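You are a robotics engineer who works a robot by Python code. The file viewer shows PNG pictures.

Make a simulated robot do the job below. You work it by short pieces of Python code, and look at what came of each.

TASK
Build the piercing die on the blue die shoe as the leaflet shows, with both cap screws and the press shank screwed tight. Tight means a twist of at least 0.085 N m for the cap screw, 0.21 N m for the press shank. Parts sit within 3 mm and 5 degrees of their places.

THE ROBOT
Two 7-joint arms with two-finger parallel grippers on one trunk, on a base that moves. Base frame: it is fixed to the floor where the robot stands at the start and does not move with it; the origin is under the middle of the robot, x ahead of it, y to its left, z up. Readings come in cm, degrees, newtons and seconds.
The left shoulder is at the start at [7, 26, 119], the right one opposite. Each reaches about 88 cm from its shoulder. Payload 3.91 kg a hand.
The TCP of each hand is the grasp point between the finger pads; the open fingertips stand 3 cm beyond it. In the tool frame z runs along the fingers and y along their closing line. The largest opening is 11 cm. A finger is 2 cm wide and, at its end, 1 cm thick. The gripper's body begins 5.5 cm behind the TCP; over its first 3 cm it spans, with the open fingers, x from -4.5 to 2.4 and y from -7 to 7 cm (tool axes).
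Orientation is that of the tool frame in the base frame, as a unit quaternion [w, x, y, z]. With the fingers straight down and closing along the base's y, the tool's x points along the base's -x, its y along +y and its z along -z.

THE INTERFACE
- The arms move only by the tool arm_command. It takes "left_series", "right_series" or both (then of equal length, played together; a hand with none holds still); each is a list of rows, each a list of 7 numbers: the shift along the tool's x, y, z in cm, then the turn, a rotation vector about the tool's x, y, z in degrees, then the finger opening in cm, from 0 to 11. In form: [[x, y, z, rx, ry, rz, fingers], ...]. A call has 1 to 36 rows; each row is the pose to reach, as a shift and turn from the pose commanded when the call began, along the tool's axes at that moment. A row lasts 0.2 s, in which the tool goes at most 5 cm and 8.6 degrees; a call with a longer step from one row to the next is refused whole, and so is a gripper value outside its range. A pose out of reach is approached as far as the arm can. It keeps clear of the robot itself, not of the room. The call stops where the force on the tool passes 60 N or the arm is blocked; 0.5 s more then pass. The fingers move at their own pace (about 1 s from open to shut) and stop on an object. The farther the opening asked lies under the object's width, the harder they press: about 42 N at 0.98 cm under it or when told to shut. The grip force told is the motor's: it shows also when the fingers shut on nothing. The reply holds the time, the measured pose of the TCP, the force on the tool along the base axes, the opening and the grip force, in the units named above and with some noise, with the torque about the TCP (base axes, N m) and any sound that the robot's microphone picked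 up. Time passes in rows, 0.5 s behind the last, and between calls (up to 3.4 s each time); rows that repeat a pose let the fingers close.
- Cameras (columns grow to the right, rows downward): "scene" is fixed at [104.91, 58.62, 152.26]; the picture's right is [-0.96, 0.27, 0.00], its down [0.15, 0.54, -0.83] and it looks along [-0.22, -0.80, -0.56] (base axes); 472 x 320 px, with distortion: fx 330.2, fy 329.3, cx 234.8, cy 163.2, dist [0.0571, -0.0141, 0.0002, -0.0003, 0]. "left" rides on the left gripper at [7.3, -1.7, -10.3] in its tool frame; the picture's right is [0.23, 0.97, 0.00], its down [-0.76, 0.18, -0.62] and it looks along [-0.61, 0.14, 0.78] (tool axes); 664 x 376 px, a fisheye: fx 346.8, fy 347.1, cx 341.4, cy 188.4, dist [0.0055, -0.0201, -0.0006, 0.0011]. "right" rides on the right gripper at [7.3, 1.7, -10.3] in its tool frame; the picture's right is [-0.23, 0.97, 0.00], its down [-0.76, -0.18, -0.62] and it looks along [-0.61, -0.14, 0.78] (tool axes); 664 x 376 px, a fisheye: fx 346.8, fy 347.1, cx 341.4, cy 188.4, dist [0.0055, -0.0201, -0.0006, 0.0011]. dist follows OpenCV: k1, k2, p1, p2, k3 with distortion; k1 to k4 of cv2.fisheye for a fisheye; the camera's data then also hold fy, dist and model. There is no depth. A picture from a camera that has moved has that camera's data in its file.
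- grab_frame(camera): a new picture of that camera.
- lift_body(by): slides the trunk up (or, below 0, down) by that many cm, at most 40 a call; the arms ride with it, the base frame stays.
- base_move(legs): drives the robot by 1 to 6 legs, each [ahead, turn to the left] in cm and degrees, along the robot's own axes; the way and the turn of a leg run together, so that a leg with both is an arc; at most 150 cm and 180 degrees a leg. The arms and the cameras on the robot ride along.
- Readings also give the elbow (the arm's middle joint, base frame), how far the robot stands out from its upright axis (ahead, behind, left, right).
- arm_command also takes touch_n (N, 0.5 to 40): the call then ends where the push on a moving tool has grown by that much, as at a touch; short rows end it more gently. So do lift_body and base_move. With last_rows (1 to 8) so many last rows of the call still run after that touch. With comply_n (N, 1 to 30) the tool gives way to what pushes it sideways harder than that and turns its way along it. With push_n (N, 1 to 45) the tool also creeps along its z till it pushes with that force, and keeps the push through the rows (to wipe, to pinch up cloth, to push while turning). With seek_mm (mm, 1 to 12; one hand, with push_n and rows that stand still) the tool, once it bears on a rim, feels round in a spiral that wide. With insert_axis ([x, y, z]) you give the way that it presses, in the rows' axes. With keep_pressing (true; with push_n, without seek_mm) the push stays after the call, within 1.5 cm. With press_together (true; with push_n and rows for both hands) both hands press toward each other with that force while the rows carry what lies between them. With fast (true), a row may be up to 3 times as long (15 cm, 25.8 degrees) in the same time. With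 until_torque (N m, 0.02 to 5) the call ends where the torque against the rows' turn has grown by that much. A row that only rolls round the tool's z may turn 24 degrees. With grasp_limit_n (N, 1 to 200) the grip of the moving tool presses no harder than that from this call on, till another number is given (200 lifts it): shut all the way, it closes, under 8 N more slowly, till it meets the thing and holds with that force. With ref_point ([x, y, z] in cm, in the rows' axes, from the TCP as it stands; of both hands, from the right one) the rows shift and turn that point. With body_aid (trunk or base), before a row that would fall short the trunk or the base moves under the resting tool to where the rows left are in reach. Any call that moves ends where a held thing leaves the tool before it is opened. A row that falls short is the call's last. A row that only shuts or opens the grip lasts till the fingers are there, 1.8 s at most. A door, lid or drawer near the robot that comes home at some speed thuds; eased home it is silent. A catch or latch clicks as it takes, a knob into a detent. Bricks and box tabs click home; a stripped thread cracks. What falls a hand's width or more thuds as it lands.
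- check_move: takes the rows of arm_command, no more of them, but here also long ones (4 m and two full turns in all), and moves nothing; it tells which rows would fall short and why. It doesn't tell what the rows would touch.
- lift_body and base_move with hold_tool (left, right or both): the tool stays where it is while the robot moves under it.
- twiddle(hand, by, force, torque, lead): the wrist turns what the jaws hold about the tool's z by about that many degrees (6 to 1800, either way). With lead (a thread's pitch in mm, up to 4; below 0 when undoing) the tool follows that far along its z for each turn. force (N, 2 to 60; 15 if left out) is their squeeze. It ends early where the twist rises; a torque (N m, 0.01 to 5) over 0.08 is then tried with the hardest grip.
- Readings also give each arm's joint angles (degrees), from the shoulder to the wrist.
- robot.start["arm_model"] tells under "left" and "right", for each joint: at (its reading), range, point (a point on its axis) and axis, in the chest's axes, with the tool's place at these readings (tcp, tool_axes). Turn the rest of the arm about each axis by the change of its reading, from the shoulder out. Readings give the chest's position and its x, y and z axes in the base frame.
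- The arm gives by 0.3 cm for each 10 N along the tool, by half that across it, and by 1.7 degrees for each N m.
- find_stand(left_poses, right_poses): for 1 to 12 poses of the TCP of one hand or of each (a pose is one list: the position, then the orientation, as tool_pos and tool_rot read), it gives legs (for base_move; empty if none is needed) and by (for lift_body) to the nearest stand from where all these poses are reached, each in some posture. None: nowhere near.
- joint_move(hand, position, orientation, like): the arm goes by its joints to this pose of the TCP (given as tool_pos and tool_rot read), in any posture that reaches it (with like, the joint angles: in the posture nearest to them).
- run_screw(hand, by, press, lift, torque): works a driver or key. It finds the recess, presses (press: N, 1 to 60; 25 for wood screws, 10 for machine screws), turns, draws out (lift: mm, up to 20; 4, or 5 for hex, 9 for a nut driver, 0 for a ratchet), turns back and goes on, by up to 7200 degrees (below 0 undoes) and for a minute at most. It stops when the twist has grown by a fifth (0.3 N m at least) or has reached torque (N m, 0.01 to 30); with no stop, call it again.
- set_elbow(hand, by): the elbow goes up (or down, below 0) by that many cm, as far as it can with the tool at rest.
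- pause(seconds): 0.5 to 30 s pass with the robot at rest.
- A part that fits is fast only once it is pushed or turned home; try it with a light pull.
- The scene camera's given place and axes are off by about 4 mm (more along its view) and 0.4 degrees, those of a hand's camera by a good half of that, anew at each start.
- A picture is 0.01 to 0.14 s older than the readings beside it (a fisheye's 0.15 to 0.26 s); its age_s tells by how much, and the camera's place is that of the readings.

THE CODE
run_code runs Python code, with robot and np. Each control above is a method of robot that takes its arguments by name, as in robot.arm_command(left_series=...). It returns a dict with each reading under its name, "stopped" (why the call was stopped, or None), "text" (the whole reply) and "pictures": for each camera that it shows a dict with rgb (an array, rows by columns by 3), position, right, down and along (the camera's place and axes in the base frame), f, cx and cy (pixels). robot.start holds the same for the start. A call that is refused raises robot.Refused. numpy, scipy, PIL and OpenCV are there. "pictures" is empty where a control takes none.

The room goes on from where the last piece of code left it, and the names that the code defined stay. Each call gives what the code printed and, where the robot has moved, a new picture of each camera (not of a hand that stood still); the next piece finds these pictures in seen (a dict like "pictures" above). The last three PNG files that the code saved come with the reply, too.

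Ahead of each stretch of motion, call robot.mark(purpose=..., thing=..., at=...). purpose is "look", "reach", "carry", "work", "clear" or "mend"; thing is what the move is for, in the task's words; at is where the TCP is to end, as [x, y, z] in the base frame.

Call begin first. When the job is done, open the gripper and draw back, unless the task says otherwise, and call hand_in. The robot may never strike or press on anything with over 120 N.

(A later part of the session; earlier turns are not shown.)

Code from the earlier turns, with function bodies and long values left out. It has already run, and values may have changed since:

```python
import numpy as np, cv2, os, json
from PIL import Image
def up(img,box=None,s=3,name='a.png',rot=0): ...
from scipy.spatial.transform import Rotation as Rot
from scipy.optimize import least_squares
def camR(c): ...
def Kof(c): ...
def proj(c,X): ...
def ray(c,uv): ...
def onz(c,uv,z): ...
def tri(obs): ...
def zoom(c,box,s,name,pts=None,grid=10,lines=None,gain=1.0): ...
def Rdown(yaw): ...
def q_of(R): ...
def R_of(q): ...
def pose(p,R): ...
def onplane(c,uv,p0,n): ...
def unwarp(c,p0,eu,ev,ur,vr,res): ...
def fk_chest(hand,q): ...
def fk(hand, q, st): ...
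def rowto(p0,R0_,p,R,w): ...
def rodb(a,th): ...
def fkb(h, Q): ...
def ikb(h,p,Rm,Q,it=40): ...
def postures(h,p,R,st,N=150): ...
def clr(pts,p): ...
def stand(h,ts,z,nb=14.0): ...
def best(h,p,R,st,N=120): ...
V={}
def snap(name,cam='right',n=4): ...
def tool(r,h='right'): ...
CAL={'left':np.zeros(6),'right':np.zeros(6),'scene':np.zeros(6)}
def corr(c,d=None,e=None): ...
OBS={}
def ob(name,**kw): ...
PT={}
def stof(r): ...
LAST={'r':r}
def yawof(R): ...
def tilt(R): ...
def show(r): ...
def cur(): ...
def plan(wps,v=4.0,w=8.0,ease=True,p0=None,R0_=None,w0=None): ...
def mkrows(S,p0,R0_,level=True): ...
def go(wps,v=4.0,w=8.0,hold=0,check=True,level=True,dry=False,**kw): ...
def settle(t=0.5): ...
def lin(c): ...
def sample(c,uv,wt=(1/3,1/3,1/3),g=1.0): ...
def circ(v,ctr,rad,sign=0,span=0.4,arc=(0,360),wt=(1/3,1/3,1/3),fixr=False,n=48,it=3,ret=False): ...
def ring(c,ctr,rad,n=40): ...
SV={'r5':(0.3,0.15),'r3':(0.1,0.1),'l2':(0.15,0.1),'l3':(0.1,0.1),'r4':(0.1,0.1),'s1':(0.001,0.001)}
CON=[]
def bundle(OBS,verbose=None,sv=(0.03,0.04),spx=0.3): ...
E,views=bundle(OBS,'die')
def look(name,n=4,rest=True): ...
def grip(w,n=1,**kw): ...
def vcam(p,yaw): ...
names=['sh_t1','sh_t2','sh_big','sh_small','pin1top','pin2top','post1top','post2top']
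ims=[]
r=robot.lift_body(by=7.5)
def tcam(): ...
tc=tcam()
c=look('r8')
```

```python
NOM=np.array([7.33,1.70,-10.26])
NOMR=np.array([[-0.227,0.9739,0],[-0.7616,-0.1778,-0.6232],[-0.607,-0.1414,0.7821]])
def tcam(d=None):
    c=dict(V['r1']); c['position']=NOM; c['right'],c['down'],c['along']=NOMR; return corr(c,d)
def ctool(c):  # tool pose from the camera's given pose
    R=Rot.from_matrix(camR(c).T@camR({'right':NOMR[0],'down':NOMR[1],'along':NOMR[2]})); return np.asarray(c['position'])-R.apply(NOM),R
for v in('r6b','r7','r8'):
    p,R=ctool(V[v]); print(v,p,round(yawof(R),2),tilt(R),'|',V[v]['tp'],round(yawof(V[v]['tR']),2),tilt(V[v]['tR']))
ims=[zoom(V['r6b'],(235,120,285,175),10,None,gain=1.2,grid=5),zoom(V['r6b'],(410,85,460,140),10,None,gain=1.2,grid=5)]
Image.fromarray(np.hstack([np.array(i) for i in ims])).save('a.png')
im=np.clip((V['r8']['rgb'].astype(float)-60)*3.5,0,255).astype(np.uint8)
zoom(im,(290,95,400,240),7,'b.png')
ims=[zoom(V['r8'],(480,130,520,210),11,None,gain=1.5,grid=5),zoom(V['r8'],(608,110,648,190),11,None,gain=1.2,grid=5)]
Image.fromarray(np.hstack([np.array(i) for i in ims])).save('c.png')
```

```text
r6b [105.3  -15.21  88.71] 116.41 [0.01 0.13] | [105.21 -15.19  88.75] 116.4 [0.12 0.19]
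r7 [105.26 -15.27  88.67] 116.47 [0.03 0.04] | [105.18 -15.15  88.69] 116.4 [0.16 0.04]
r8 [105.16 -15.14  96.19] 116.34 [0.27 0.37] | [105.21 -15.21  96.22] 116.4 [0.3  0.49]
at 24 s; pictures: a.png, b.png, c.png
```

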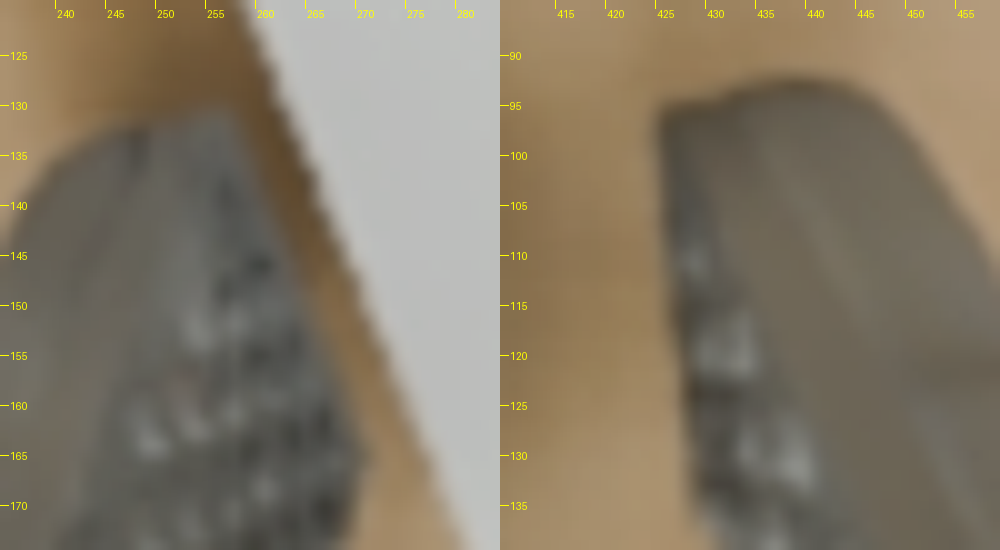

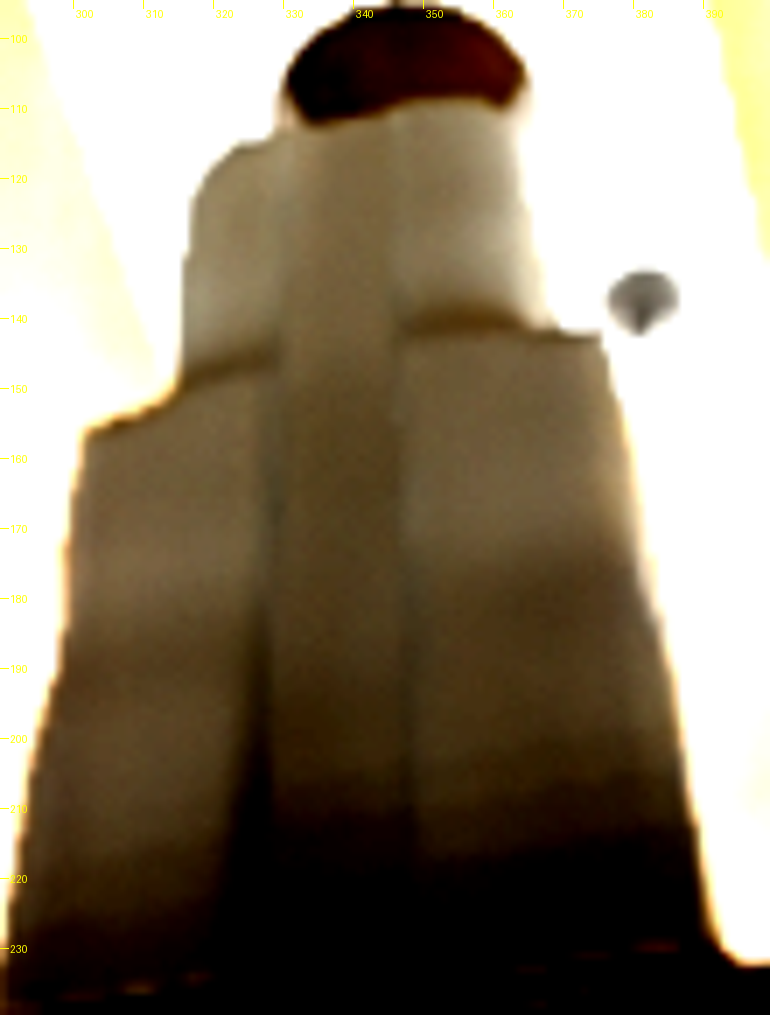

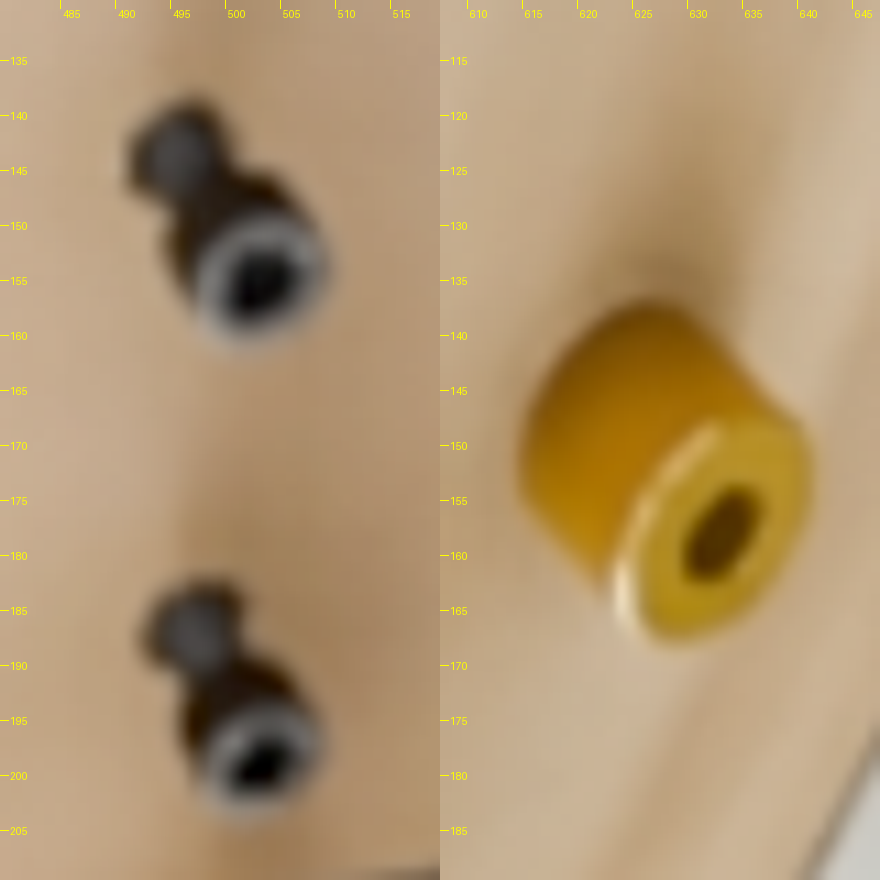

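```python
FING=[(11.03,-1,1,(220.3,139.3)),(11.03,-1,-1,(236.8,172.5)),(11.03,1,1,(467.3,88.3)),(11.03,1,-1,(468.7,127)),
      (7.22,-1,1,(257.3,129.8)),(7.22,-1,-1,(271.5,165.3)),(7.22,1,1,(425,95)),(7.22,1,-1,(428.8,136.5)),(0,0,1,(338.3,111.7))]
FP=np.array([3.0,1.0,0.0])
def fres(D,fp):
    c=tcam(D); X=np.array([[sx*fp[1],sy*(w/2+fp[2]),fp[0]] for w,sy,sx,uv in FING]); U=np.array([f[3] for f in FING])
    return np.r_[((proj(c,X)-U)/0.7).ravel(),(fp-[3,1,0])/[0.15,0.1,0.1]]
def bundle(OBS,verbose=None,sv=(0.04,0.05),spx=0.3):
    global FP
    names=[n for n in OBS if len(OBS[n])>=2]; views=sorted({v for n in names for v in OBS[n]}); cams=['left','right','scene']
    X0=np.array([PT[n] if n in PT else tri([(corr(V[v]),uv) for v,uv in OBS[n].items()])[0] for n in names])
    byv={v:([i for i,n in enumerate(names) if v in OBS[n]],np.array([OBS[n][v] for n in names if v in OBS[n]])) for v in views}
    pri=np.array([[.25]*3+[.25]*3,[.25]*3+[.25]*3,[.4,.4,.7,.4,.4,.4]])
    nv=len(views); SE=np.array([[SV.get(v,sv)[0]]*3+[SV.get(v,sv)[1]]*3 for v in views]); o=21+6*nv
    CR={v:camR(V[v]) for v in views}
    def vres(j,v,D,E,X):
        c=corr(V[v],D[cams.index(V[v]['cam'])],E[j]); idx,uv=byv[v]
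        return ((proj(c,X[idx])-uv)/spx).ravel()
    def f(x):
        D=x[:18].reshape(3,6); E=x[21:o].reshape(nv,6); X=x[o:].reshape(-1,3)
        res=[vres(j,v,D,E,X) for j,v in enumerate(views)]
        res.append((D/pri).ravel()); res.append((E/SE).ravel()); res.append(fres(D[1],x[18:21]))
        d=dict(zip(names,X)); res+= [np.atleast_1d(g(d)) for g in CON]
        return np.concatenate(res)
    x0=np.r_[np.concatenate([CAL[c] for c in cams]),FP,np.concatenate([V[v].get('E',np.zeros(6)) for v in views]),X0.ravel()]
    x=x0.copy()
    for it in range(4):
        r0=f(x)
        if it in(0,2):
            J=np.empty((len(r0),len(x)))
            for i in range(len(x)):
                xx=x.copy(); xx[i]+=1e-4; J[:,i]=(f(xx)-r0)/1e-4
        wv=1/np.sqrt(1+(r0/2)**2); H=J.T@(J*wv[:,None]); x=x-np.linalg.solve(H,J.T@(r0*wv))
    sd=np.sqrt(np.diag(np.linalg.inv(H)))
    for i,c in enumerate(cams): CAL[c]=x[6*i:6*i+6]
    FP=x[18:21]; print('right',np.round(CAL['right'],3).tolist(),'sd',sd[6:12],'finger',FP,'res',fres(CAL['right'],FP)[:18]*.7)
    X=x[o:].reshape(-1,3); E=x[21:o].reshape(nv,6); SD=sd[o:].reshape(-1,3)
    for j,v in enumerate(views): V[v]['E']=E[j]
    for i,n in enumerate(names):
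        PT[n]=X[i]
        if verbose and n.startswith(verbose): print(n,X[i],SD[i],{v:tuple(np.round(proj(corr(V[v],None,V[v]['E']),X[i])-uv,1).tolist()) for v,uv in OBS[n].items()})
    return E,views
ob('scr1',r8=(503.2,155.2)); ob('scr2',r8=(503.4,198.8),r4=(157.6,51.7),l2=(634,41.5),s1=(212,211.7)); ob('bb',r8=(633.1,158))
E,views=bundle(OBS,('die','scr','bb'))
for v in views: print(v,V[v]['E'])
c=corr(V['r8']); z=PT['die_big'][2]
for nme,uv,rad in [('die_small',(326.5,40),.9),('die_d2',(381.5,137.5),.41),('die_s1',(292.5,7.8),.34)]:
    o=circ('r8',onz(c,uv,z),rad,+1,0.3); print(nme,PT[nme],o[:4])
print('rack', onz(c,[(452,101),(530,84.5)],86.7), tri([(c,(444.7,89)),(corr(V['r5']),(419,47.5))]), onz(c,[(444.7,89),(518,73.5)],85.2))
```

```text
right [-0.126, 0.009, -0.049, -0.388, 0.138, 0.025] sd [0.03 0.08 0.12 0.1  0.08 0.08] finger [3.04 1.   0.12] res [-0.14  0.05 -0.45  0.42 -0.28 -0.01  0.04  0.92 -0.12  0.14  0.33 -0.   -0.54  0.14  0.09 -1.69  0.06 -0.19]
bb [ 78.86 -16.5   86.81] [0.05 0.06 0.14] {'r3': (-0.1, -0.0), 'l3': (-0.1, -0.2), 's1': (-0.2, 0.0), 'r5': (-0.2, -0.0), 'r8': (0.1, 0.2)}
die_big [104.4  -12.95  86.78] [0.04 0.07 0.14] {'r3': (0.0, 0.1), 'l2': (-0.2, -0.2), 's1': (-0.0, 0.0), 'r5': (0.1, -0.0), 'r4': (0.1, 0.0), 'r6b': (-0.1, -0.0)}
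die_small [106.54 -17.26  86.78] [0.04 0.06 0.14] {'r3': (-0.1, 0.1), 'l2': (-0.1, 0.1), 's1': (0.1, -0.1), 'r5': (-0.2, -0.2), 'r4': (-0.2, 0.1), 'r6b': (0.1, 0.2)}
die_d1 [106.09 -20.15  86.78] [0.04 0.06 0.14] {'r3': (0.1, -0.1), 'l2': (0.1, -0.0), 's1': (-0.1, 0.1), 'r4': (0.1, 0.2), 'r6b': (0.0, -0.1)}
die_d2 [101.83 -11.54  86.78] [0.04 0.07 0.14] {'l3': (-0.1, 0.2), 'l2': (-0.2, -0.1), 's1': (0.0, -0.1), 'r5': (-0.1, 0.2), 'r4': (0.1, 0.1), 'r6b': (0.1, -0.1)}
die_s1 [108.76 -18.83  86.78] [0.04 0.07 0.14] {'r3': (-0.3, -0.1), 'l2': (-0.1, -0.2), 's1': (-0.1, -0.0), 'r4': (0.0, -0.2), 'r6b': (-0.1, 0.1)}
die_s2 [104.51 -10.21  86.78] [0.04 0.07 0.14] {'r3': (-0.1, 0.1), 'l3': (0.1, 0.4), 'l2': (-0.2, -0.4), 's1': (-0.0, -0.2), 'r5': (0.2, -0.1), 'r4': (-0.0, 0.0), 'r6b': (-0.1, 0.0)}
scr1 [ 93.88 -13.64  88.44] [0.04 0.06 0.14] {'r5': (0.1, 0.1), 'r4': (-0.1, -0.0), 'l2': (0.8, -0.1), 's1': (0.0, 0.2), 'r8': (-0.0, -0.3)}
scr2 [ 91.83 -10.18  88.44] [0.05 0.06 0.14] {'r8': (-0.0, -0.1), 'r4': (0.2, 0.0), 'l2': (0.4, 0.0), 's1': (0.0, -0.3)}
l0 [ 0.   -0.01  0.    0.01  0.    0.03]
l2 [-0.07  0.21  0.22  0.03 -0.01 -0.03]
l3 [ 0.02  0.05 -0.07 -0.09 -0.   -0.05]
r0 [ 0.02  0.02 -0.   -0.02  0.03 -0.01]
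r3 [ 0.15  0.08 -0.01 -0.1  -0.01  0.07]
r4 [ 0.1  -0.02 -0.03  0.02  0.05  0.04]
r5 [-0.   -0.02 -0.1   0.01 -0.1   0.03]
r6b [ 0.01  0.04  0.01 -0.01  0.   -0.  ]
r8 [ 0.   -0.1  -0.01  0.04  0.01 -0.01]
s1 [ 0. -0.  0. -0.  0. -0.]
die_small [106.54 -17.26  86.78] (array([106.66, -17.25,  86.78]), np.float64(0.9107877780690906), array([326.69,  40.57]), np.float64(0.008855300981207539))
die_d2 [101.83 -11.54  86.78] (array([101.77, -11.69,  86.78]), np.float64(0.41717434143399096), array([381.5 , 137.79]), np.float64(0.00756145209620847))
die_s1 [108.76 -18.83  86.78] (array([108.94, -18.74,  86.78]), np.float64(0.34570409961591575), array([292.3 ,   8.37]), np.float64(0.00609832395414639))
rack [[ 98.12 -15.46  86.7 ]
 [ 93.26 -18.31  86.7 ]] (array([ 98.46, -15.77,  85.65]), [array([ 0.3, -0.1]), array([-0.2,  0.1])]) [[ 98.29 -15.61  85.2 ]
 [ 93.55 -18.41  85.2 ]]
at 24 s; pictures: none, as the robot has not moved
```

```python
def cur(usecam=True):
    r=LAST['r']; p,R=tool(r)
    c=robot.grab_frame(camera='right')['pictures']['right']; p2,R2=ctool(c)
    return p2,R2
def cur_raw(): return tool(LAST['r'])
def look(name,n=4,rest=True):
    if rest: LAST['r']=robot.pause(seconds=0.5)
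    c=snap(name,'right',n); p,R=cur_raw(); c['tp']=p; c['tR']=R; c['w']=LAST['r']['right_width']; p2,R2=ctool(c)
    print(name,'tool',p,'yaw %.2f'%yawof(R),tilt(R),'| by cam',p2,'yaw %.2f'%yawof(R2),tilt(R2),'F',LAST['r']['right_force'],'M',LAST['r']['right_moment'],'w',c['w']); return c
robot.mark(purpose="mend",thing="die plate",at=[105.52,-15.13,88.3])
go([((105.52,-15.13,96.2),118.2,7.2)],hold=2)
r=robot.lift_body(by=-7.0); LAST['r']=r; show(r)
go([((105.52,-15.13,87.7),118.2,7.2)],v=0.15,touch_n=2.5)
c=look('r9')
```

```text
t 25.5 stop None | p [105.62 -15.09  96.13] yaw 118.15 tilt [ 0.08 -0.31] | w 7.23 g 0.1 F [-0.7, -0.1, 0.0] M [0.02, 0.02, -0.03]
   q [70.1, 51.4, -129.1, 22.3, -48.6, 41.0, 27.1] elbow [81.17, -19.12, 130.46] chest [19.31, -22.56, 141.19]
   >> right joints allow a turn about the tool's z of: [150.0, -210.0]
t 27.0 stop None | p [105.6  -15.16  89.3 ] yaw 118.15 tilt [ 0.08 -0.31] | w 7.23 g 0.0 F [-0.3, 1.0, 0.5] M [0.04, 0.03, -0.03]
   q [70.2, 51.5, -129.5, 22.6, -48.1, 41.1, 27.6] elbow [81.24, -19.37, 123.82] chest [19.21, -22.56, 134.29]
t 29.9 stop stopped in row 12 (right hand): the force on the tool changed by as much as was asked; the commanded pose now lies on the row's line, as far along as the tool got | p [105.55 -14.97  88.08] yaw 118.25 tilt [-0.47 -0.12] | w 7.23 g 0.5 F [1.2, 0.1, 0.7] M [0.02, -0.02, 0.0]
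   q [67.1, 49.2, -133.0, 18.5, -43.3, 46.2, 31.7] elbow [80.35, -18.96, 122.1] chest [19.21, -22.53, 134.29]
   >> right joints allow a turn about the tool's z of: [140.0, -220.0]
   >> stopped in row 12 (right hand): the force on the tool changed by as much as was asked; the commanded pose now lies on the row's line, as far along as the tool got
r9 tool [105.55 -14.96  88.08] yaw 118.15 [-0.47 -0.12] | by cam [105.56 -14.93  88.06] yaw 118.21 [-0.46 -0.17] F [0.4, 1.1, 1.1] M [0.03, -0.05, 0.02] w 7.23
at 30 s; pictures: scene, right, left
```

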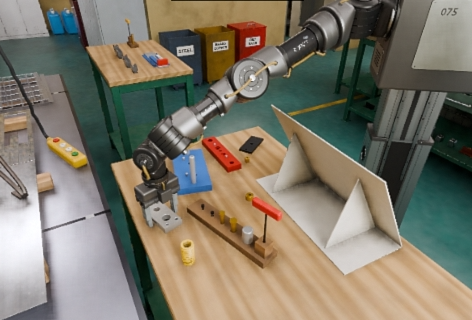

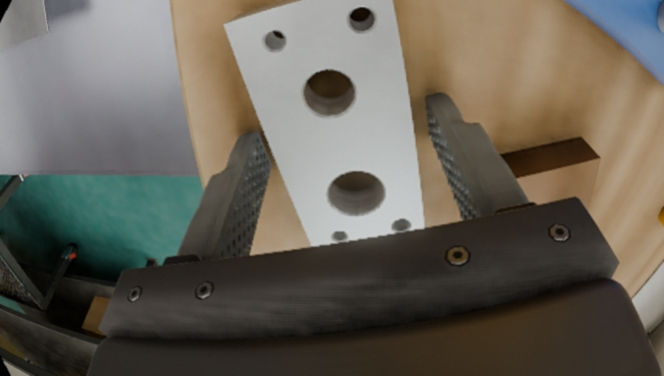

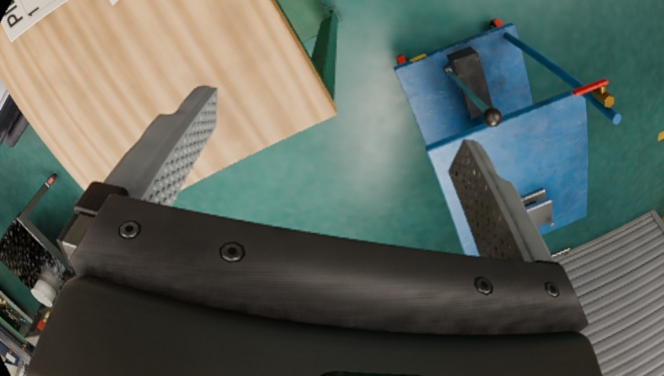

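```python
c=corr(V['r9']); z=PT['die_big'][2]
for nme,uv,rad in [('die_big',(356,193),1.2),('die_small',(329,92),.9),('die_d1',(362,19),.41),('die_s1',(275,41),.34)]:
    o=circ('r9',onz(c,uv,z),rad,+1,0.3); print(nme,o[:4])
p,R=cur()
go([((p[0],p[1]-0.08,88.2),118.2,7.2)],v=0.3)
grip(0,3)
robot.mark(purpose="carry",thing="die plate",at=[93.9,-35.1,91])
p,R=cur()
go([(p+[0,0,1.2],None,0)],v=0.25,hold=2)
c=look('r10')
```

```text
die_big (array([104.48, -13.01,  86.78]), np.float64(1.2531736245178682), array([355.9 , 194.12]), np.float64(0.009927422230012839))
die_small (array([106.77, -17.29,  86.78]), np.float64(0.9097266689900596), array([328.65,  92.86]), np.float64(0.005898223728564467))
die_d1 (array([106.4 , -20.2 ,  86.78]), np.float64(0.4120011853786435), array([361.46,  18.82]), np.float64(0.003180028473959734))
die_s1 (array([109.02, -18.77,  86.78]), np.float64(0.36194427083436137), array([274.92,  40.58]), np.float64(0.010219620097248073))
t 31.0 stop None | p [105.56 -15.18  88.05] yaw 118.41 tilt [0.27 0.24] | w 7.23 g 0.0 F [0.1, 0.3, -0.3] M [-0.01, 0.0, 0.02]
   q [67.7, 50.5, -129.0, 20.5, -45.9, 42.3, 28.7] elbow [80.66, -19.25, 122.47] chest [19.25, -22.57, 134.29]
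   >> right joints allow a turn about the tool's z of: [140.0, -220.0]
t 32.2 stop None | p [105.5  -15.08  88.14] yaw 118.25 tilt [0.27 0.24] | w 5.61 g 42.2 F [-1.2, -0.5, 2.5] M [0.36, -0.06, 0.1]
   q [67.7, 50.3, -129.5, 20.2, -45.7, 42.8, 29.0] elbow [80.76, -19.02, 122.73] chest [19.21, -22.53, 134.29]
   >> right joints allow a turn about the tool's z of: [140.0, -220.0]
t 34.6 stop None | p [105.4  -15.09  89.38] yaw 118.25 tilt [0.12 0.2 ] | w 5.61 g 42.4 F [0.3, 0.8, -6.8] M [0.02, 0.04, 0.01]
   q [70.8, 52.8, -125.7, 24.7, -50.5, 37.6, 25.2] elbow [81.57, -20.17, 124.43] chest [19.42, -22.49, 134.22]
   >> right joints allow a turn about the tool's z of: [150.0, -210.0]
r10 tool [105.4  -15.09  89.38] yaw 118.25 [0.12 0.2 ] | by cam [105.46 -15.01  89.33] yaw 118.29 [0.19 0.26] F [0.2, 0.8, -7.6] M [0.04, 0.03, -0.01] w 5.61
at 35 s; pictures: scene, right
```

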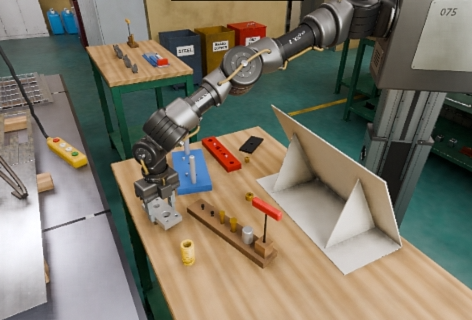

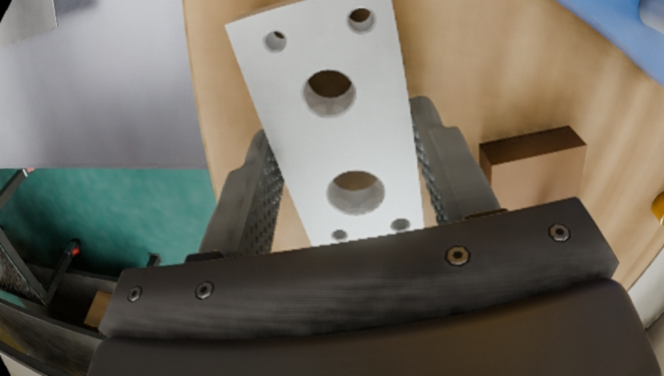

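```python
def incam(v):
    """view v as a camera in a 'hand' frame: x,y as tool x,-y ... z up, origin TCP (so circ() works with horizontal circles)"""
    c=tcam(); F=np.diag([1.,-1.,-1.])
    o=dict(c); o['position']=F@c['position']
    for k in('right','down','along'): o[k]=F@c[k]
    o['rgb']=V[v]['rgb']; return o
DM={'die_big':(-2.4,0,1.22),'die_small':(2.4,0,.91),'die_d1':(4.8,-1.7,.41),'die_s1':(4.8,1.3,.35),'die_d2':(-4.8,-1.7,.41),'die_s2':(-4.8,1.3,.35)}
def inhand(v,M,z0,x0=None,free_tilt=True,sign=+1,pr=True):
    c=incam(v); x=np.array([0,0,z0,0,0,0.]) if x0 is None else np.array(x0,float)
    def pts(x): return Rot.from_rotvec(x[3:],degrees=True).apply([[m[0],m[1],0] for m in M.values()])+x[:3]
    for it in range(2):
        U=np.array([circ(c,p,m[2],sign,0.3)[2] for p,m in zip(pts(x),M.values())])
        s=least_squares(lambda x:np.r_[((proj(c,pts(x))-U)/0.3).ravel(),x[3:5]/(2 if free_tilt else .01)],x,loss='soft_l1'); x=s.x
    if pr: print(v,'in hand',np.round(x,3).tolist(),'res',(proj(c,pts(x))-U).round(1).tolist())
    return x,U
x,U=inhand('r10',DM,-1.4); print(U)
LAST['r']=robot.pause(seconds=1.5)
look('r11'); x,U=inhand('r11',DM,-1.4,x); print(U)
```

```text
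r10 in hand [0.152, -0.009, -1.449, 0.356, 0.437, 0.003] res [[-0.1, -0.8], [-0.0, 0.1], [0.1, 0.4], [-0.1, -0.3], [0.1, -0.0], [0.1, 0.2]]
[[355.48 193.67]
 [328.56  93.38]
 [360.65  20.14]
 [275.3   41.54]
 [399.82 224.14]
 [339.14 234.41]]
r11 tool [105.4  -15.09  89.37] yaw 118.25 [0.12 0.2 ] | by cam [105.46 -15.01  89.32] yaw 118.29 [0.19 0.26] F [0.0, 0.8, -8.0] M [0.04, -0.01, 0.0] w 5.61
r11 in hand [0.164, -0.011, -1.424, 0.58, 0.257, -0.024] res [[-0.1, -0.8], [0.1, 0.1], [0.0, 0.6], [-0.1, -0.4], [0.2, -0.0], [-0.1, 0.2]]
[[355.44 193.7 ]
 [328.46  93.41]
 [360.82  19.82]
 [275.08  41.64]
 [399.65 224.06]
 [339.2  234.47]]
at 37 s; pictures: scene
```

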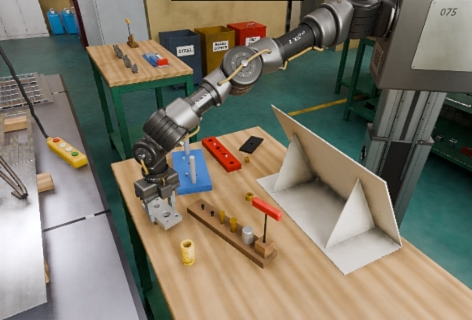

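```python
robot.mark(purpose="carry",thing="die plate",at=[93.9,-35.1,91])
go([((104.8,-15,94),120,0),((100,-14,97.5),(180,+1),0),((91,-15,99),(267.6,+1),0)],v=2.0,w=8)
```

```text
t 42.0 stop None | p [ 91.2  -14.99  99.08] yaw -92.92 tilt [-0.17 -0.16] | w 5.61 g 41.7 F [-0.1, -0.4, -7.1] M [-0.01, 0.0, 0.01]
   q [102.9, 78.8, -125.1, 93.0, -67.6, 1.5, -99.8] elbow [82.81, -34.95, 134.62] chest [19.34, -22.5, 134.34]
   >> right joints allow a turn about the tool's z of: [270.0, -70.0]
at 42 s; pictures: scene, right
```

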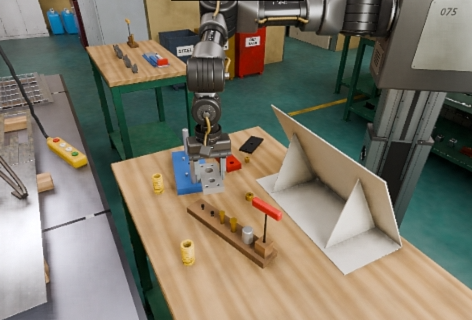

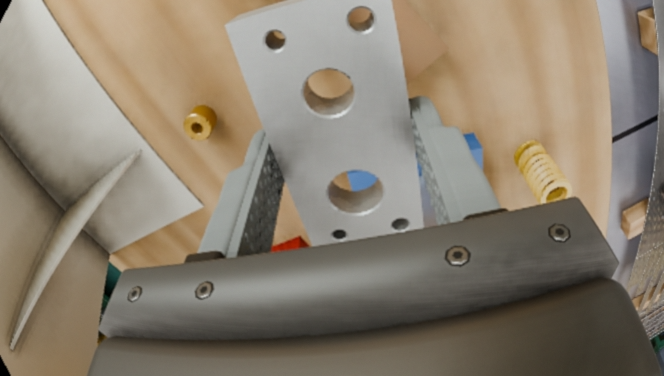

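```python
look('r12'); x,U=inhand('r12',DM,-1.4,x,sign=0)
r=robot.base_move(legs=[[0,-22]],hold_tool='right'); LAST['r']=r; show(r); print(r['robot x, y, heading'])
r=robot.lift_body(by=7,hold_tool='right'); LAST['r']=r; show(r)
zoom(V['r12'],(170,90,240,160),8,'a.png',pts=proj(corr(V['r12']),[PT['bb']]))
```

```text
r12 tool [ 91.21 -15.03  99.08] yaw -92.92 [-0.25 -0.4 ] | by cam [ 91.15 -15.04  99.13] yaw -92.83 [-0.27 -0.35] F [-0.6, -0.3, -7.6] M [-0.02, -0.01, 0.0] w 5.61
r12 in hand [0.227, -0.013, -1.439, 0.07, 0.73, 0.005] res [[0.1, -0.0], [-0.0, -0.1], [0.0, 0.3], [-0.1, -0.1], [0.0, -0.0], [-0.0, 0.1]]
t 46.8 stop None | p [ 91.   -14.46  98.98] yaw -92.11 tilt [-0.16  0.  ] | w 5.61 g 42.1 F [0.9, -0.3, -8.3] M [-0.03, 0.02, 0.01]
   q [95.3, 40.2, -121.7, 73.3, -63.9, 11.9, -101.1] elbow [79.61, -33.17, 135.18] chest [19.35, -22.5, 133.95]
[18.92, -22.46, 42.1]
t 48.7 stop None | p [ 91.01 -14.37  98.99] yaw -91.94 tilt [-0.16  0.  ] | w 5.61 g 42.1 F [-0.4, -0.1, -7.7] M [-0.03, 0.01, 0.0]
   q [86.9, 37.4, -122.5, 66.5, -57.1, 10.8, -102.8] elbow [79.25, -31.57, 137.48] chest [19.5, -22.37, 140.95]
at 49 s; pictures: scene, right, left, a.png
```

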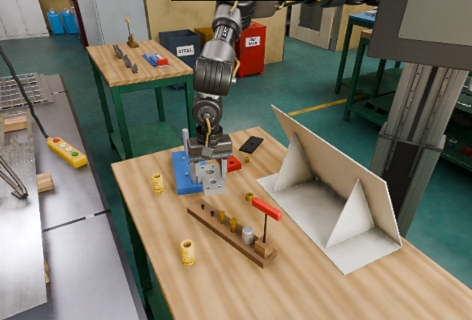

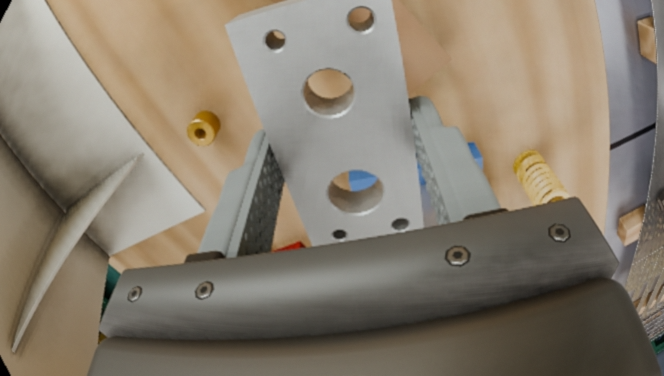

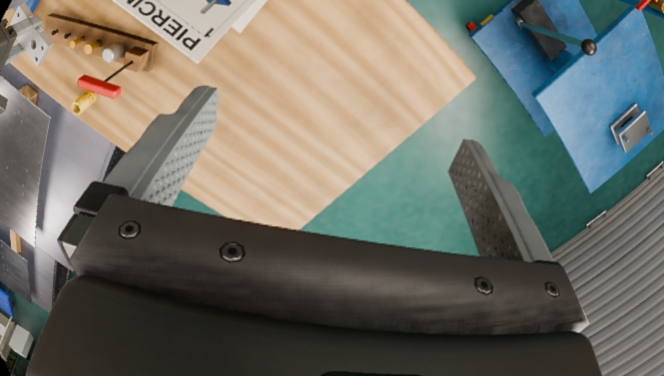

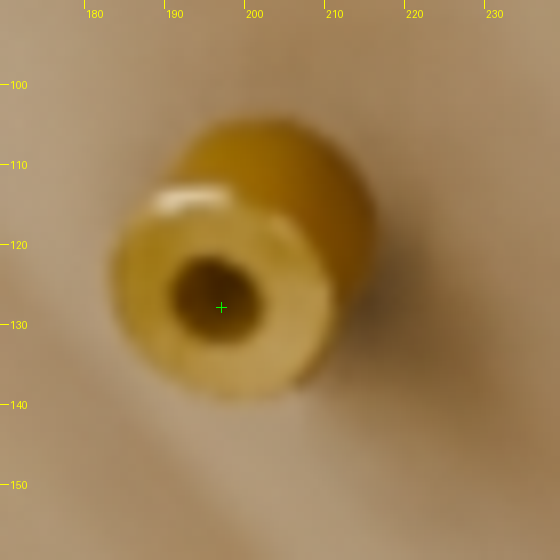

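```python
o=circ('r12',PT['bb'],.41,+1,0.35); print(o[:4]); ob('bb',r12=tuple(o[2]))
go([((86.8,-22,101.5),267.6,0),((85.6,-31,101.5),267.6,0)],v=2.2)
c=look('r13')
zoom(V['r13'],(380,0,600,220),5.5,'a.png',pts=proj(corr(V['r13']),[PT[k] for k in names]))
```

```text
(array([ 78.85, -16.42,  86.81]), np.float64(0.4929389674200105), array([196.53, 127.19]), np.float64(0.0058175167545963125))
t 51.2 stop None | p [ 85.53 -31.27 101.66] yaw -92.51 tilt [-0.16  0.  ] | w 5.61 g 41.7 F [0.3, 0.4, -9.0] M [-0.03, -0.01, -0.01]
   q [91.6, 66.2, -120.5, 98.1, -61.2, -3.3, -104.5] elbow [77.69, -50.1, 140.01] chest [19.37, -22.5, 140.69]
   >> right joints allow a turn about the tool's z of: [280.0, -70.0]
r13 tool [ 85.53 -31.27 101.66] yaw -92.51 [-0.16  0.  ] | by cam [ 85.61 -31.3  101.69] yaw -92.49 [-0.1  -0.05] F [-0.8, 0.4, -8.5] M [-0.01, 0.0, -0.03] w 5.61
at 52 s; pictures: scene, right, a.png
```

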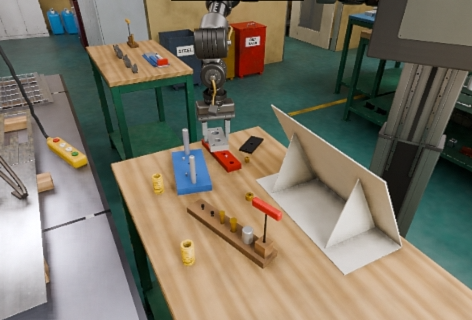

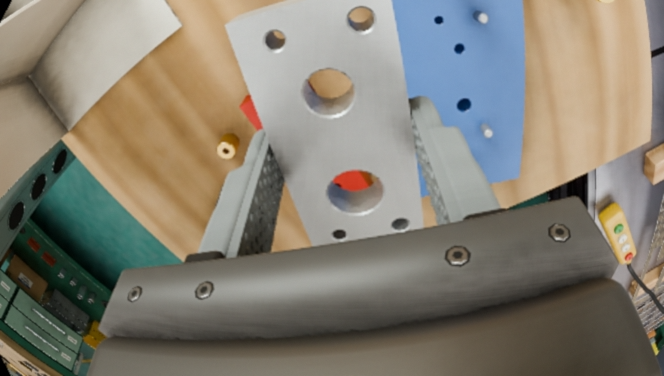

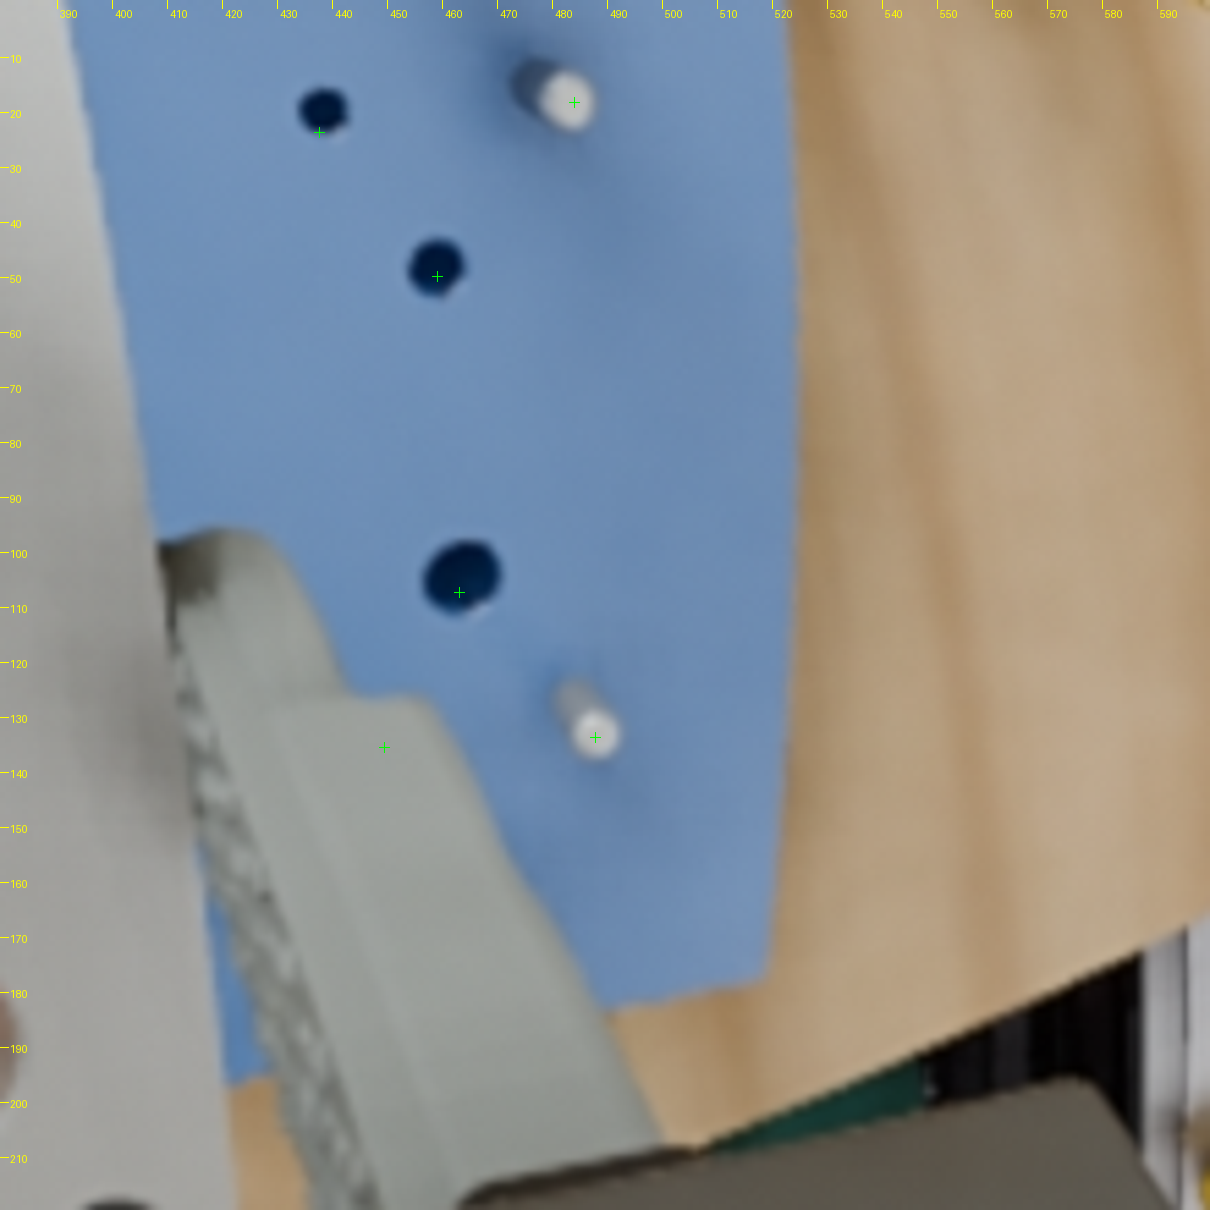

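```python
c=corr(V['r13']); Ls=[]
for nme,uv,rad,sg,z in [('sh_t2',(438.4,19.6),.3,1,87.6),('sh_small',(458.9,48),.38,1,87.6),('sh_big',(463.5,104.3),.55,1,87.6),('pin2top',(482.6,17.7),.36,-1,88.5),('pin1top',(487.8,133),.36,-1,88.5),('sb',(226.5,151),.3,1,86.8)]:
    o=circ('r13',onz(c,uv,z),rad,sg,0.35,wt=(.5,.4,.1) if 'pin' in nme else (1/3,)*3); print(nme,o[:4]); ob(nme,r13=tuple(o[2])); Ls.append(ring(c,o[0],o[1]))
CON.append(lambda d:np.array([d[k][2]-d['sh_big'][2] for k in ['sh_small','sh_t1','sh_t2']]+[d['pin1top'][2]-d['pin2top'][2],d['post1top'][2]-d['post2top'][2]])/0.01)
CON.append(lambda d:np.array([np.linalg.norm(d['pin1top']-d['pin2top'])-np.linalg.norm(d['die_d1']-d['die_d2']),np.linalg.norm(d['sh_big']-d['sh_small'])-np.linalg.norm(d['die_big']-d['die_small'])])/0.02)
E,views=bundle(OBS,('sh_','pin','post','sb','bb','die_d'))
for v in views: print(v,V[v]['E'])
x,U=inhand('r13',DM,-1.4,x,sign=0)
d=PT['pin2top']-PT['pin1top']; print(np.linalg.norm(d),np.degrees(np.arctan2(d[1],d[0]))); d=PT['sh_small']-PT['sh_big']; print(np.linalg.norm(d),np.degrees(np.arctan2(d[1],d[0])),(PT['sh_small']+PT['sh_big'])/2)
print(onz(c,[(522.7,0),(525,80),(519,177.5),(421,196.5),(490,183.5)],PT['sh_big'][2]))
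zoom(V['r13'],(420,0,520,150),8,'a.png',lines=Ls)
```

```text
sh_t2 (array([ 92.92, -30.14,  87.6 ]), np.float64(0.3024687319049457), array([438.29,  19.57]), np.float64(0.00986970801764005))
sh_small (array([ 94.11, -32.58,  87.6 ]), np.float64(0.385644799930338), array([458.83,  48.2 ]), np.float64(0.010036637383315339))
sh_big (array([ 93.96, -37.34,  87.6 ]), np.float64(0.5788534908543159), array([463.61, 104.44]), np.float64(0.01041538631440361))
pin2top (array([ 95.95, -30.29,  88.5 ]), np.float64(0.350924258469223), array([482.51,  17.79]), np.float64(0.008058362996420682))
pin1top (array([ 95.61, -39.9 ,  88.5 ]), np.float64(0.35872009518433), array([487.76, 132.89]), np.float64(0.019610644388692755))
sb (array([ 73.27, -36.69,  86.8 ]), np.float64(0.2655779738858186), array([225.42, 150.7 ]), np.float64(0.006476193664005037))
right [-0.124, 0.023, -0.016, -0.357, 0.134, 0.056] sd [0.02 0.08 0.1  0.09 0.07 0.07] finger [3.02 0.99 0.1 ] res [-0.22  0.13 -0.53  0.46 -0.26 -0.1   0.08  0.79 -0.09  0.17  0.36 -0.01 -0.65  0.1   0.01 -1.78  0.02 -0.2 ]
sh_t1 [ 92.62 -39.84  87.35] [0.07 0.05 0.14] {'r3': (0.1, 0.0), 'l2': (-0.1, 0.0)}
sh_t2 [ 92.99 -30.22  87.35] [0.05 0.04 0.14] {'r3': (0.2, 0.1), 'l2': (-0.0, -0.1), 'r13': (0.0, 0.1)}
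sh_big [ 94.03 -37.49  87.35] [0.05 0.04 0.14] {'r3': (0.1, 0.1), 'l2': (-0.1, -0.0), 'r13': (-0.0, 0.1)}
sh_small [ 94.19 -32.68  87.35] [0.05 0.04 0.14] {'r3': (-0.1, -0.0), 'l2': (-0.1, -0.1), 'r13': (0.0, -0.1)}
post1top [ 93.74 -43.85  97.14] [0.07 0.05 0.14] {'r3': (0.2, 0.1), 'l2': (-0.3, 0.1), 's1': (0.1, 0.0)}
post2top [ 94.36 -26.22  97.14] [0.05 0.04 0.14] {'r3': (0.3, -0.1), 'l2': (-0.1, 0.3), 's1': (0.1, 0.3), 'r4': (-0.1, -0.1)}
pin1top [ 95.63 -39.96  88.4 ] [0.05 0.04 0.14] {'r3': (0.3, 0.1), 'l2': (0.0, 0.3), 's1': (0.0, 0.0), 'r13': (-0.1, -0.0)}
pin2top [ 96.01 -30.34  88.4 ] [0.05 0.04 0.14] {'r3': (-0.2, -0.1), 'l2': (-0.1, -0.4), 's1': (-0.1, -0.1), 'r13': (0.1, 0.0)}
sb [ 73.33 -36.64  86.83] [0.05 0.04 0.14] {'r3': (-0.0, 0.1), 'l2': (-0.1, -0.2), 'r0': (-0.1, 0.2), 's1': (-0.0, -0.1), 'r13': (-0.0, -0.2)}
bb [ 78.83 -16.46  86.78] [0.04 0.03 0.13] {'r3': (-0.1, -0.0), 'l3': (-0.1, -0.2), 's1': (-0.3, 0.1), 'r5': (-0.2, -0.0), 'r8': (0.0, 0.2), 'r12': (0.0, 0.0)}
die_d1 [106.07 -20.12  86.72] [0.03 0.04 0.13] {'r3': (0.0, -0.1), 'l2': (0.1, 0.0), 's1': (-0.1, 0.0), 'r4': (0.1, 0.2), 'r6b': (0.0, -0.1)}
die_d2 [101.81 -11.49  86.72] [0.04 0.04 0.13] {'l3': (-0.0, 0.2), 'l2': (-0.1, -0.1), 's1': (0.0, -0.1), 'r5': (-0.1, 0.2), 'r4': (0.1, 0.1), 'r6b': (0.1, -0.1)}
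l0 [ 0.   -0.01  0.    0.01  0.    0.03]
l2 [-0.08  0.18  0.22  0.05 -0.02 -0.04]
l3 [ 0.03  0.04 -0.07 -0.08  0.01 -0.04]
r0 [ 0.01  0.02 -0.   -0.03  0.02 -0.01]
r12 [ 0.    0.01  0.   -0.01  0.   -0.  ]
r13 [ 0.01 -0.01 -0.    0.01 -0.    0.02]
r3 [ 0.16  0.07 -0.04 -0.08  0.01  0.03]
r4 [ 0.13 -0.02 -0.03  0.01  0.07  0.03]
r5 [ 0.   -0.01 -0.09  0.   -0.1   0.02]
r6b [ 0.02  0.03  0.02 -0.01  0.01 -0.  ]
r8 [ 0.   -0.1  -0.    0.04  0.   -0.01]
s1 [ 0.  0.  0. -0.  0. -0.]
r13 in hand [0.216, -0.012, -1.433, 0.016, 0.557, -0.054] res [[0.0, -0.2], [0.1, -0.0], [0.0, 0.2], [-0.1, -0.1], [0.1, -0.0], [-0.1, 0.1]]
9.633628213367828 87.7548946914532
4.816004367720215 88.0526003486606 [ 94.11 -35.08  87.35]
[[ 99.89 -29.58  87.35]
 [ 99.65 -36.3   87.35]
 [ 99.28 -46.56  87.35]
 [ 89.21 -46.2   87.35]
 [ 96.15 -46.48  87.35]]
at 52 s; pictures: a.png
```

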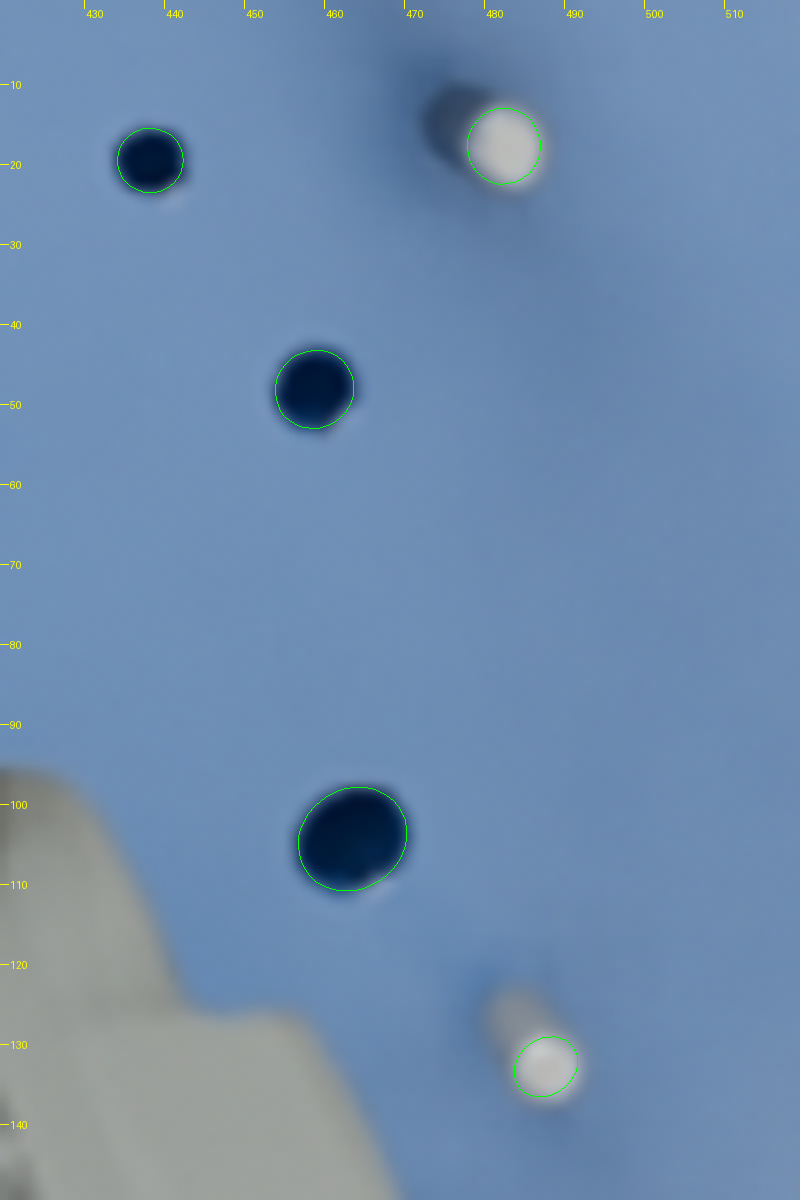

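```python
SH=np.array([94.11,-35.08]); SY=87.9
def shoe(a,b,z):  # a along the posts (+ toward the thin post, +y), b toward the back (+x)
    u=np.array([np.cos(np.radians(SY)),np.sin(np.radians(SY))]); return np.r_[SH+a*u+b*np.array([u[1],-u[0]]),z]
T=shoe(-0.21,0,92.2); print(T)
go([((90.5,-35.2,101.3),267.9,0),((T[0],T[1],97.5),267.9,0),(T,267.9,0)],v=1.6,hold=1)
c=look('r14'); x,U=inhand('r14',DM,-1.4,x,sign=0)
zoom(V['r14'],(200,0,520,260),3.8,'a.png',pts=proj(corr(V['r14']),[PT[k] for k in names]),grid=20)
```

```text
[ 94.1  -35.29  92.2 ]
t 54.7 stop None | p [ 94.04 -35.09  92.13] yaw -92.11 tilt [ 0.32 -0.33] | w 5.61 g 42.0 F [-0.4, 0.2, -8.7] M [-0.01, -0.02, 0.0]
   q [76.1, 57.2, -121.4, 64.5, -47.2, 9.6, -122.3] elbow [78.62, -45.05, 133.79] chest [19.37, -22.51, 140.69]
   >> right joints allow a turn about the tool's z of: [320.0, -60.0]
r14 tool [ 94.05 -35.08  92.12] yaw -91.95 [ 0.32 -0.33] | by cam [ 94.31 -35.13  92.11] yaw -91.99 [ 0.31 -0.16] F [-0.5, -0.5, -8.2] M [0.0, 0.03, -0.01] w 5.61
r14 in hand [0.218, -0.014, -1.395, -0.01, 0.129, -0.107] res [[0.1, -0.1], [-0.0, -0.3], [0.1, 0.3], [-0.2, -0.0], [0.0, 0.0], [-0.1, 0.1]]
at 55 s; pictures: scene, right, a.png
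```

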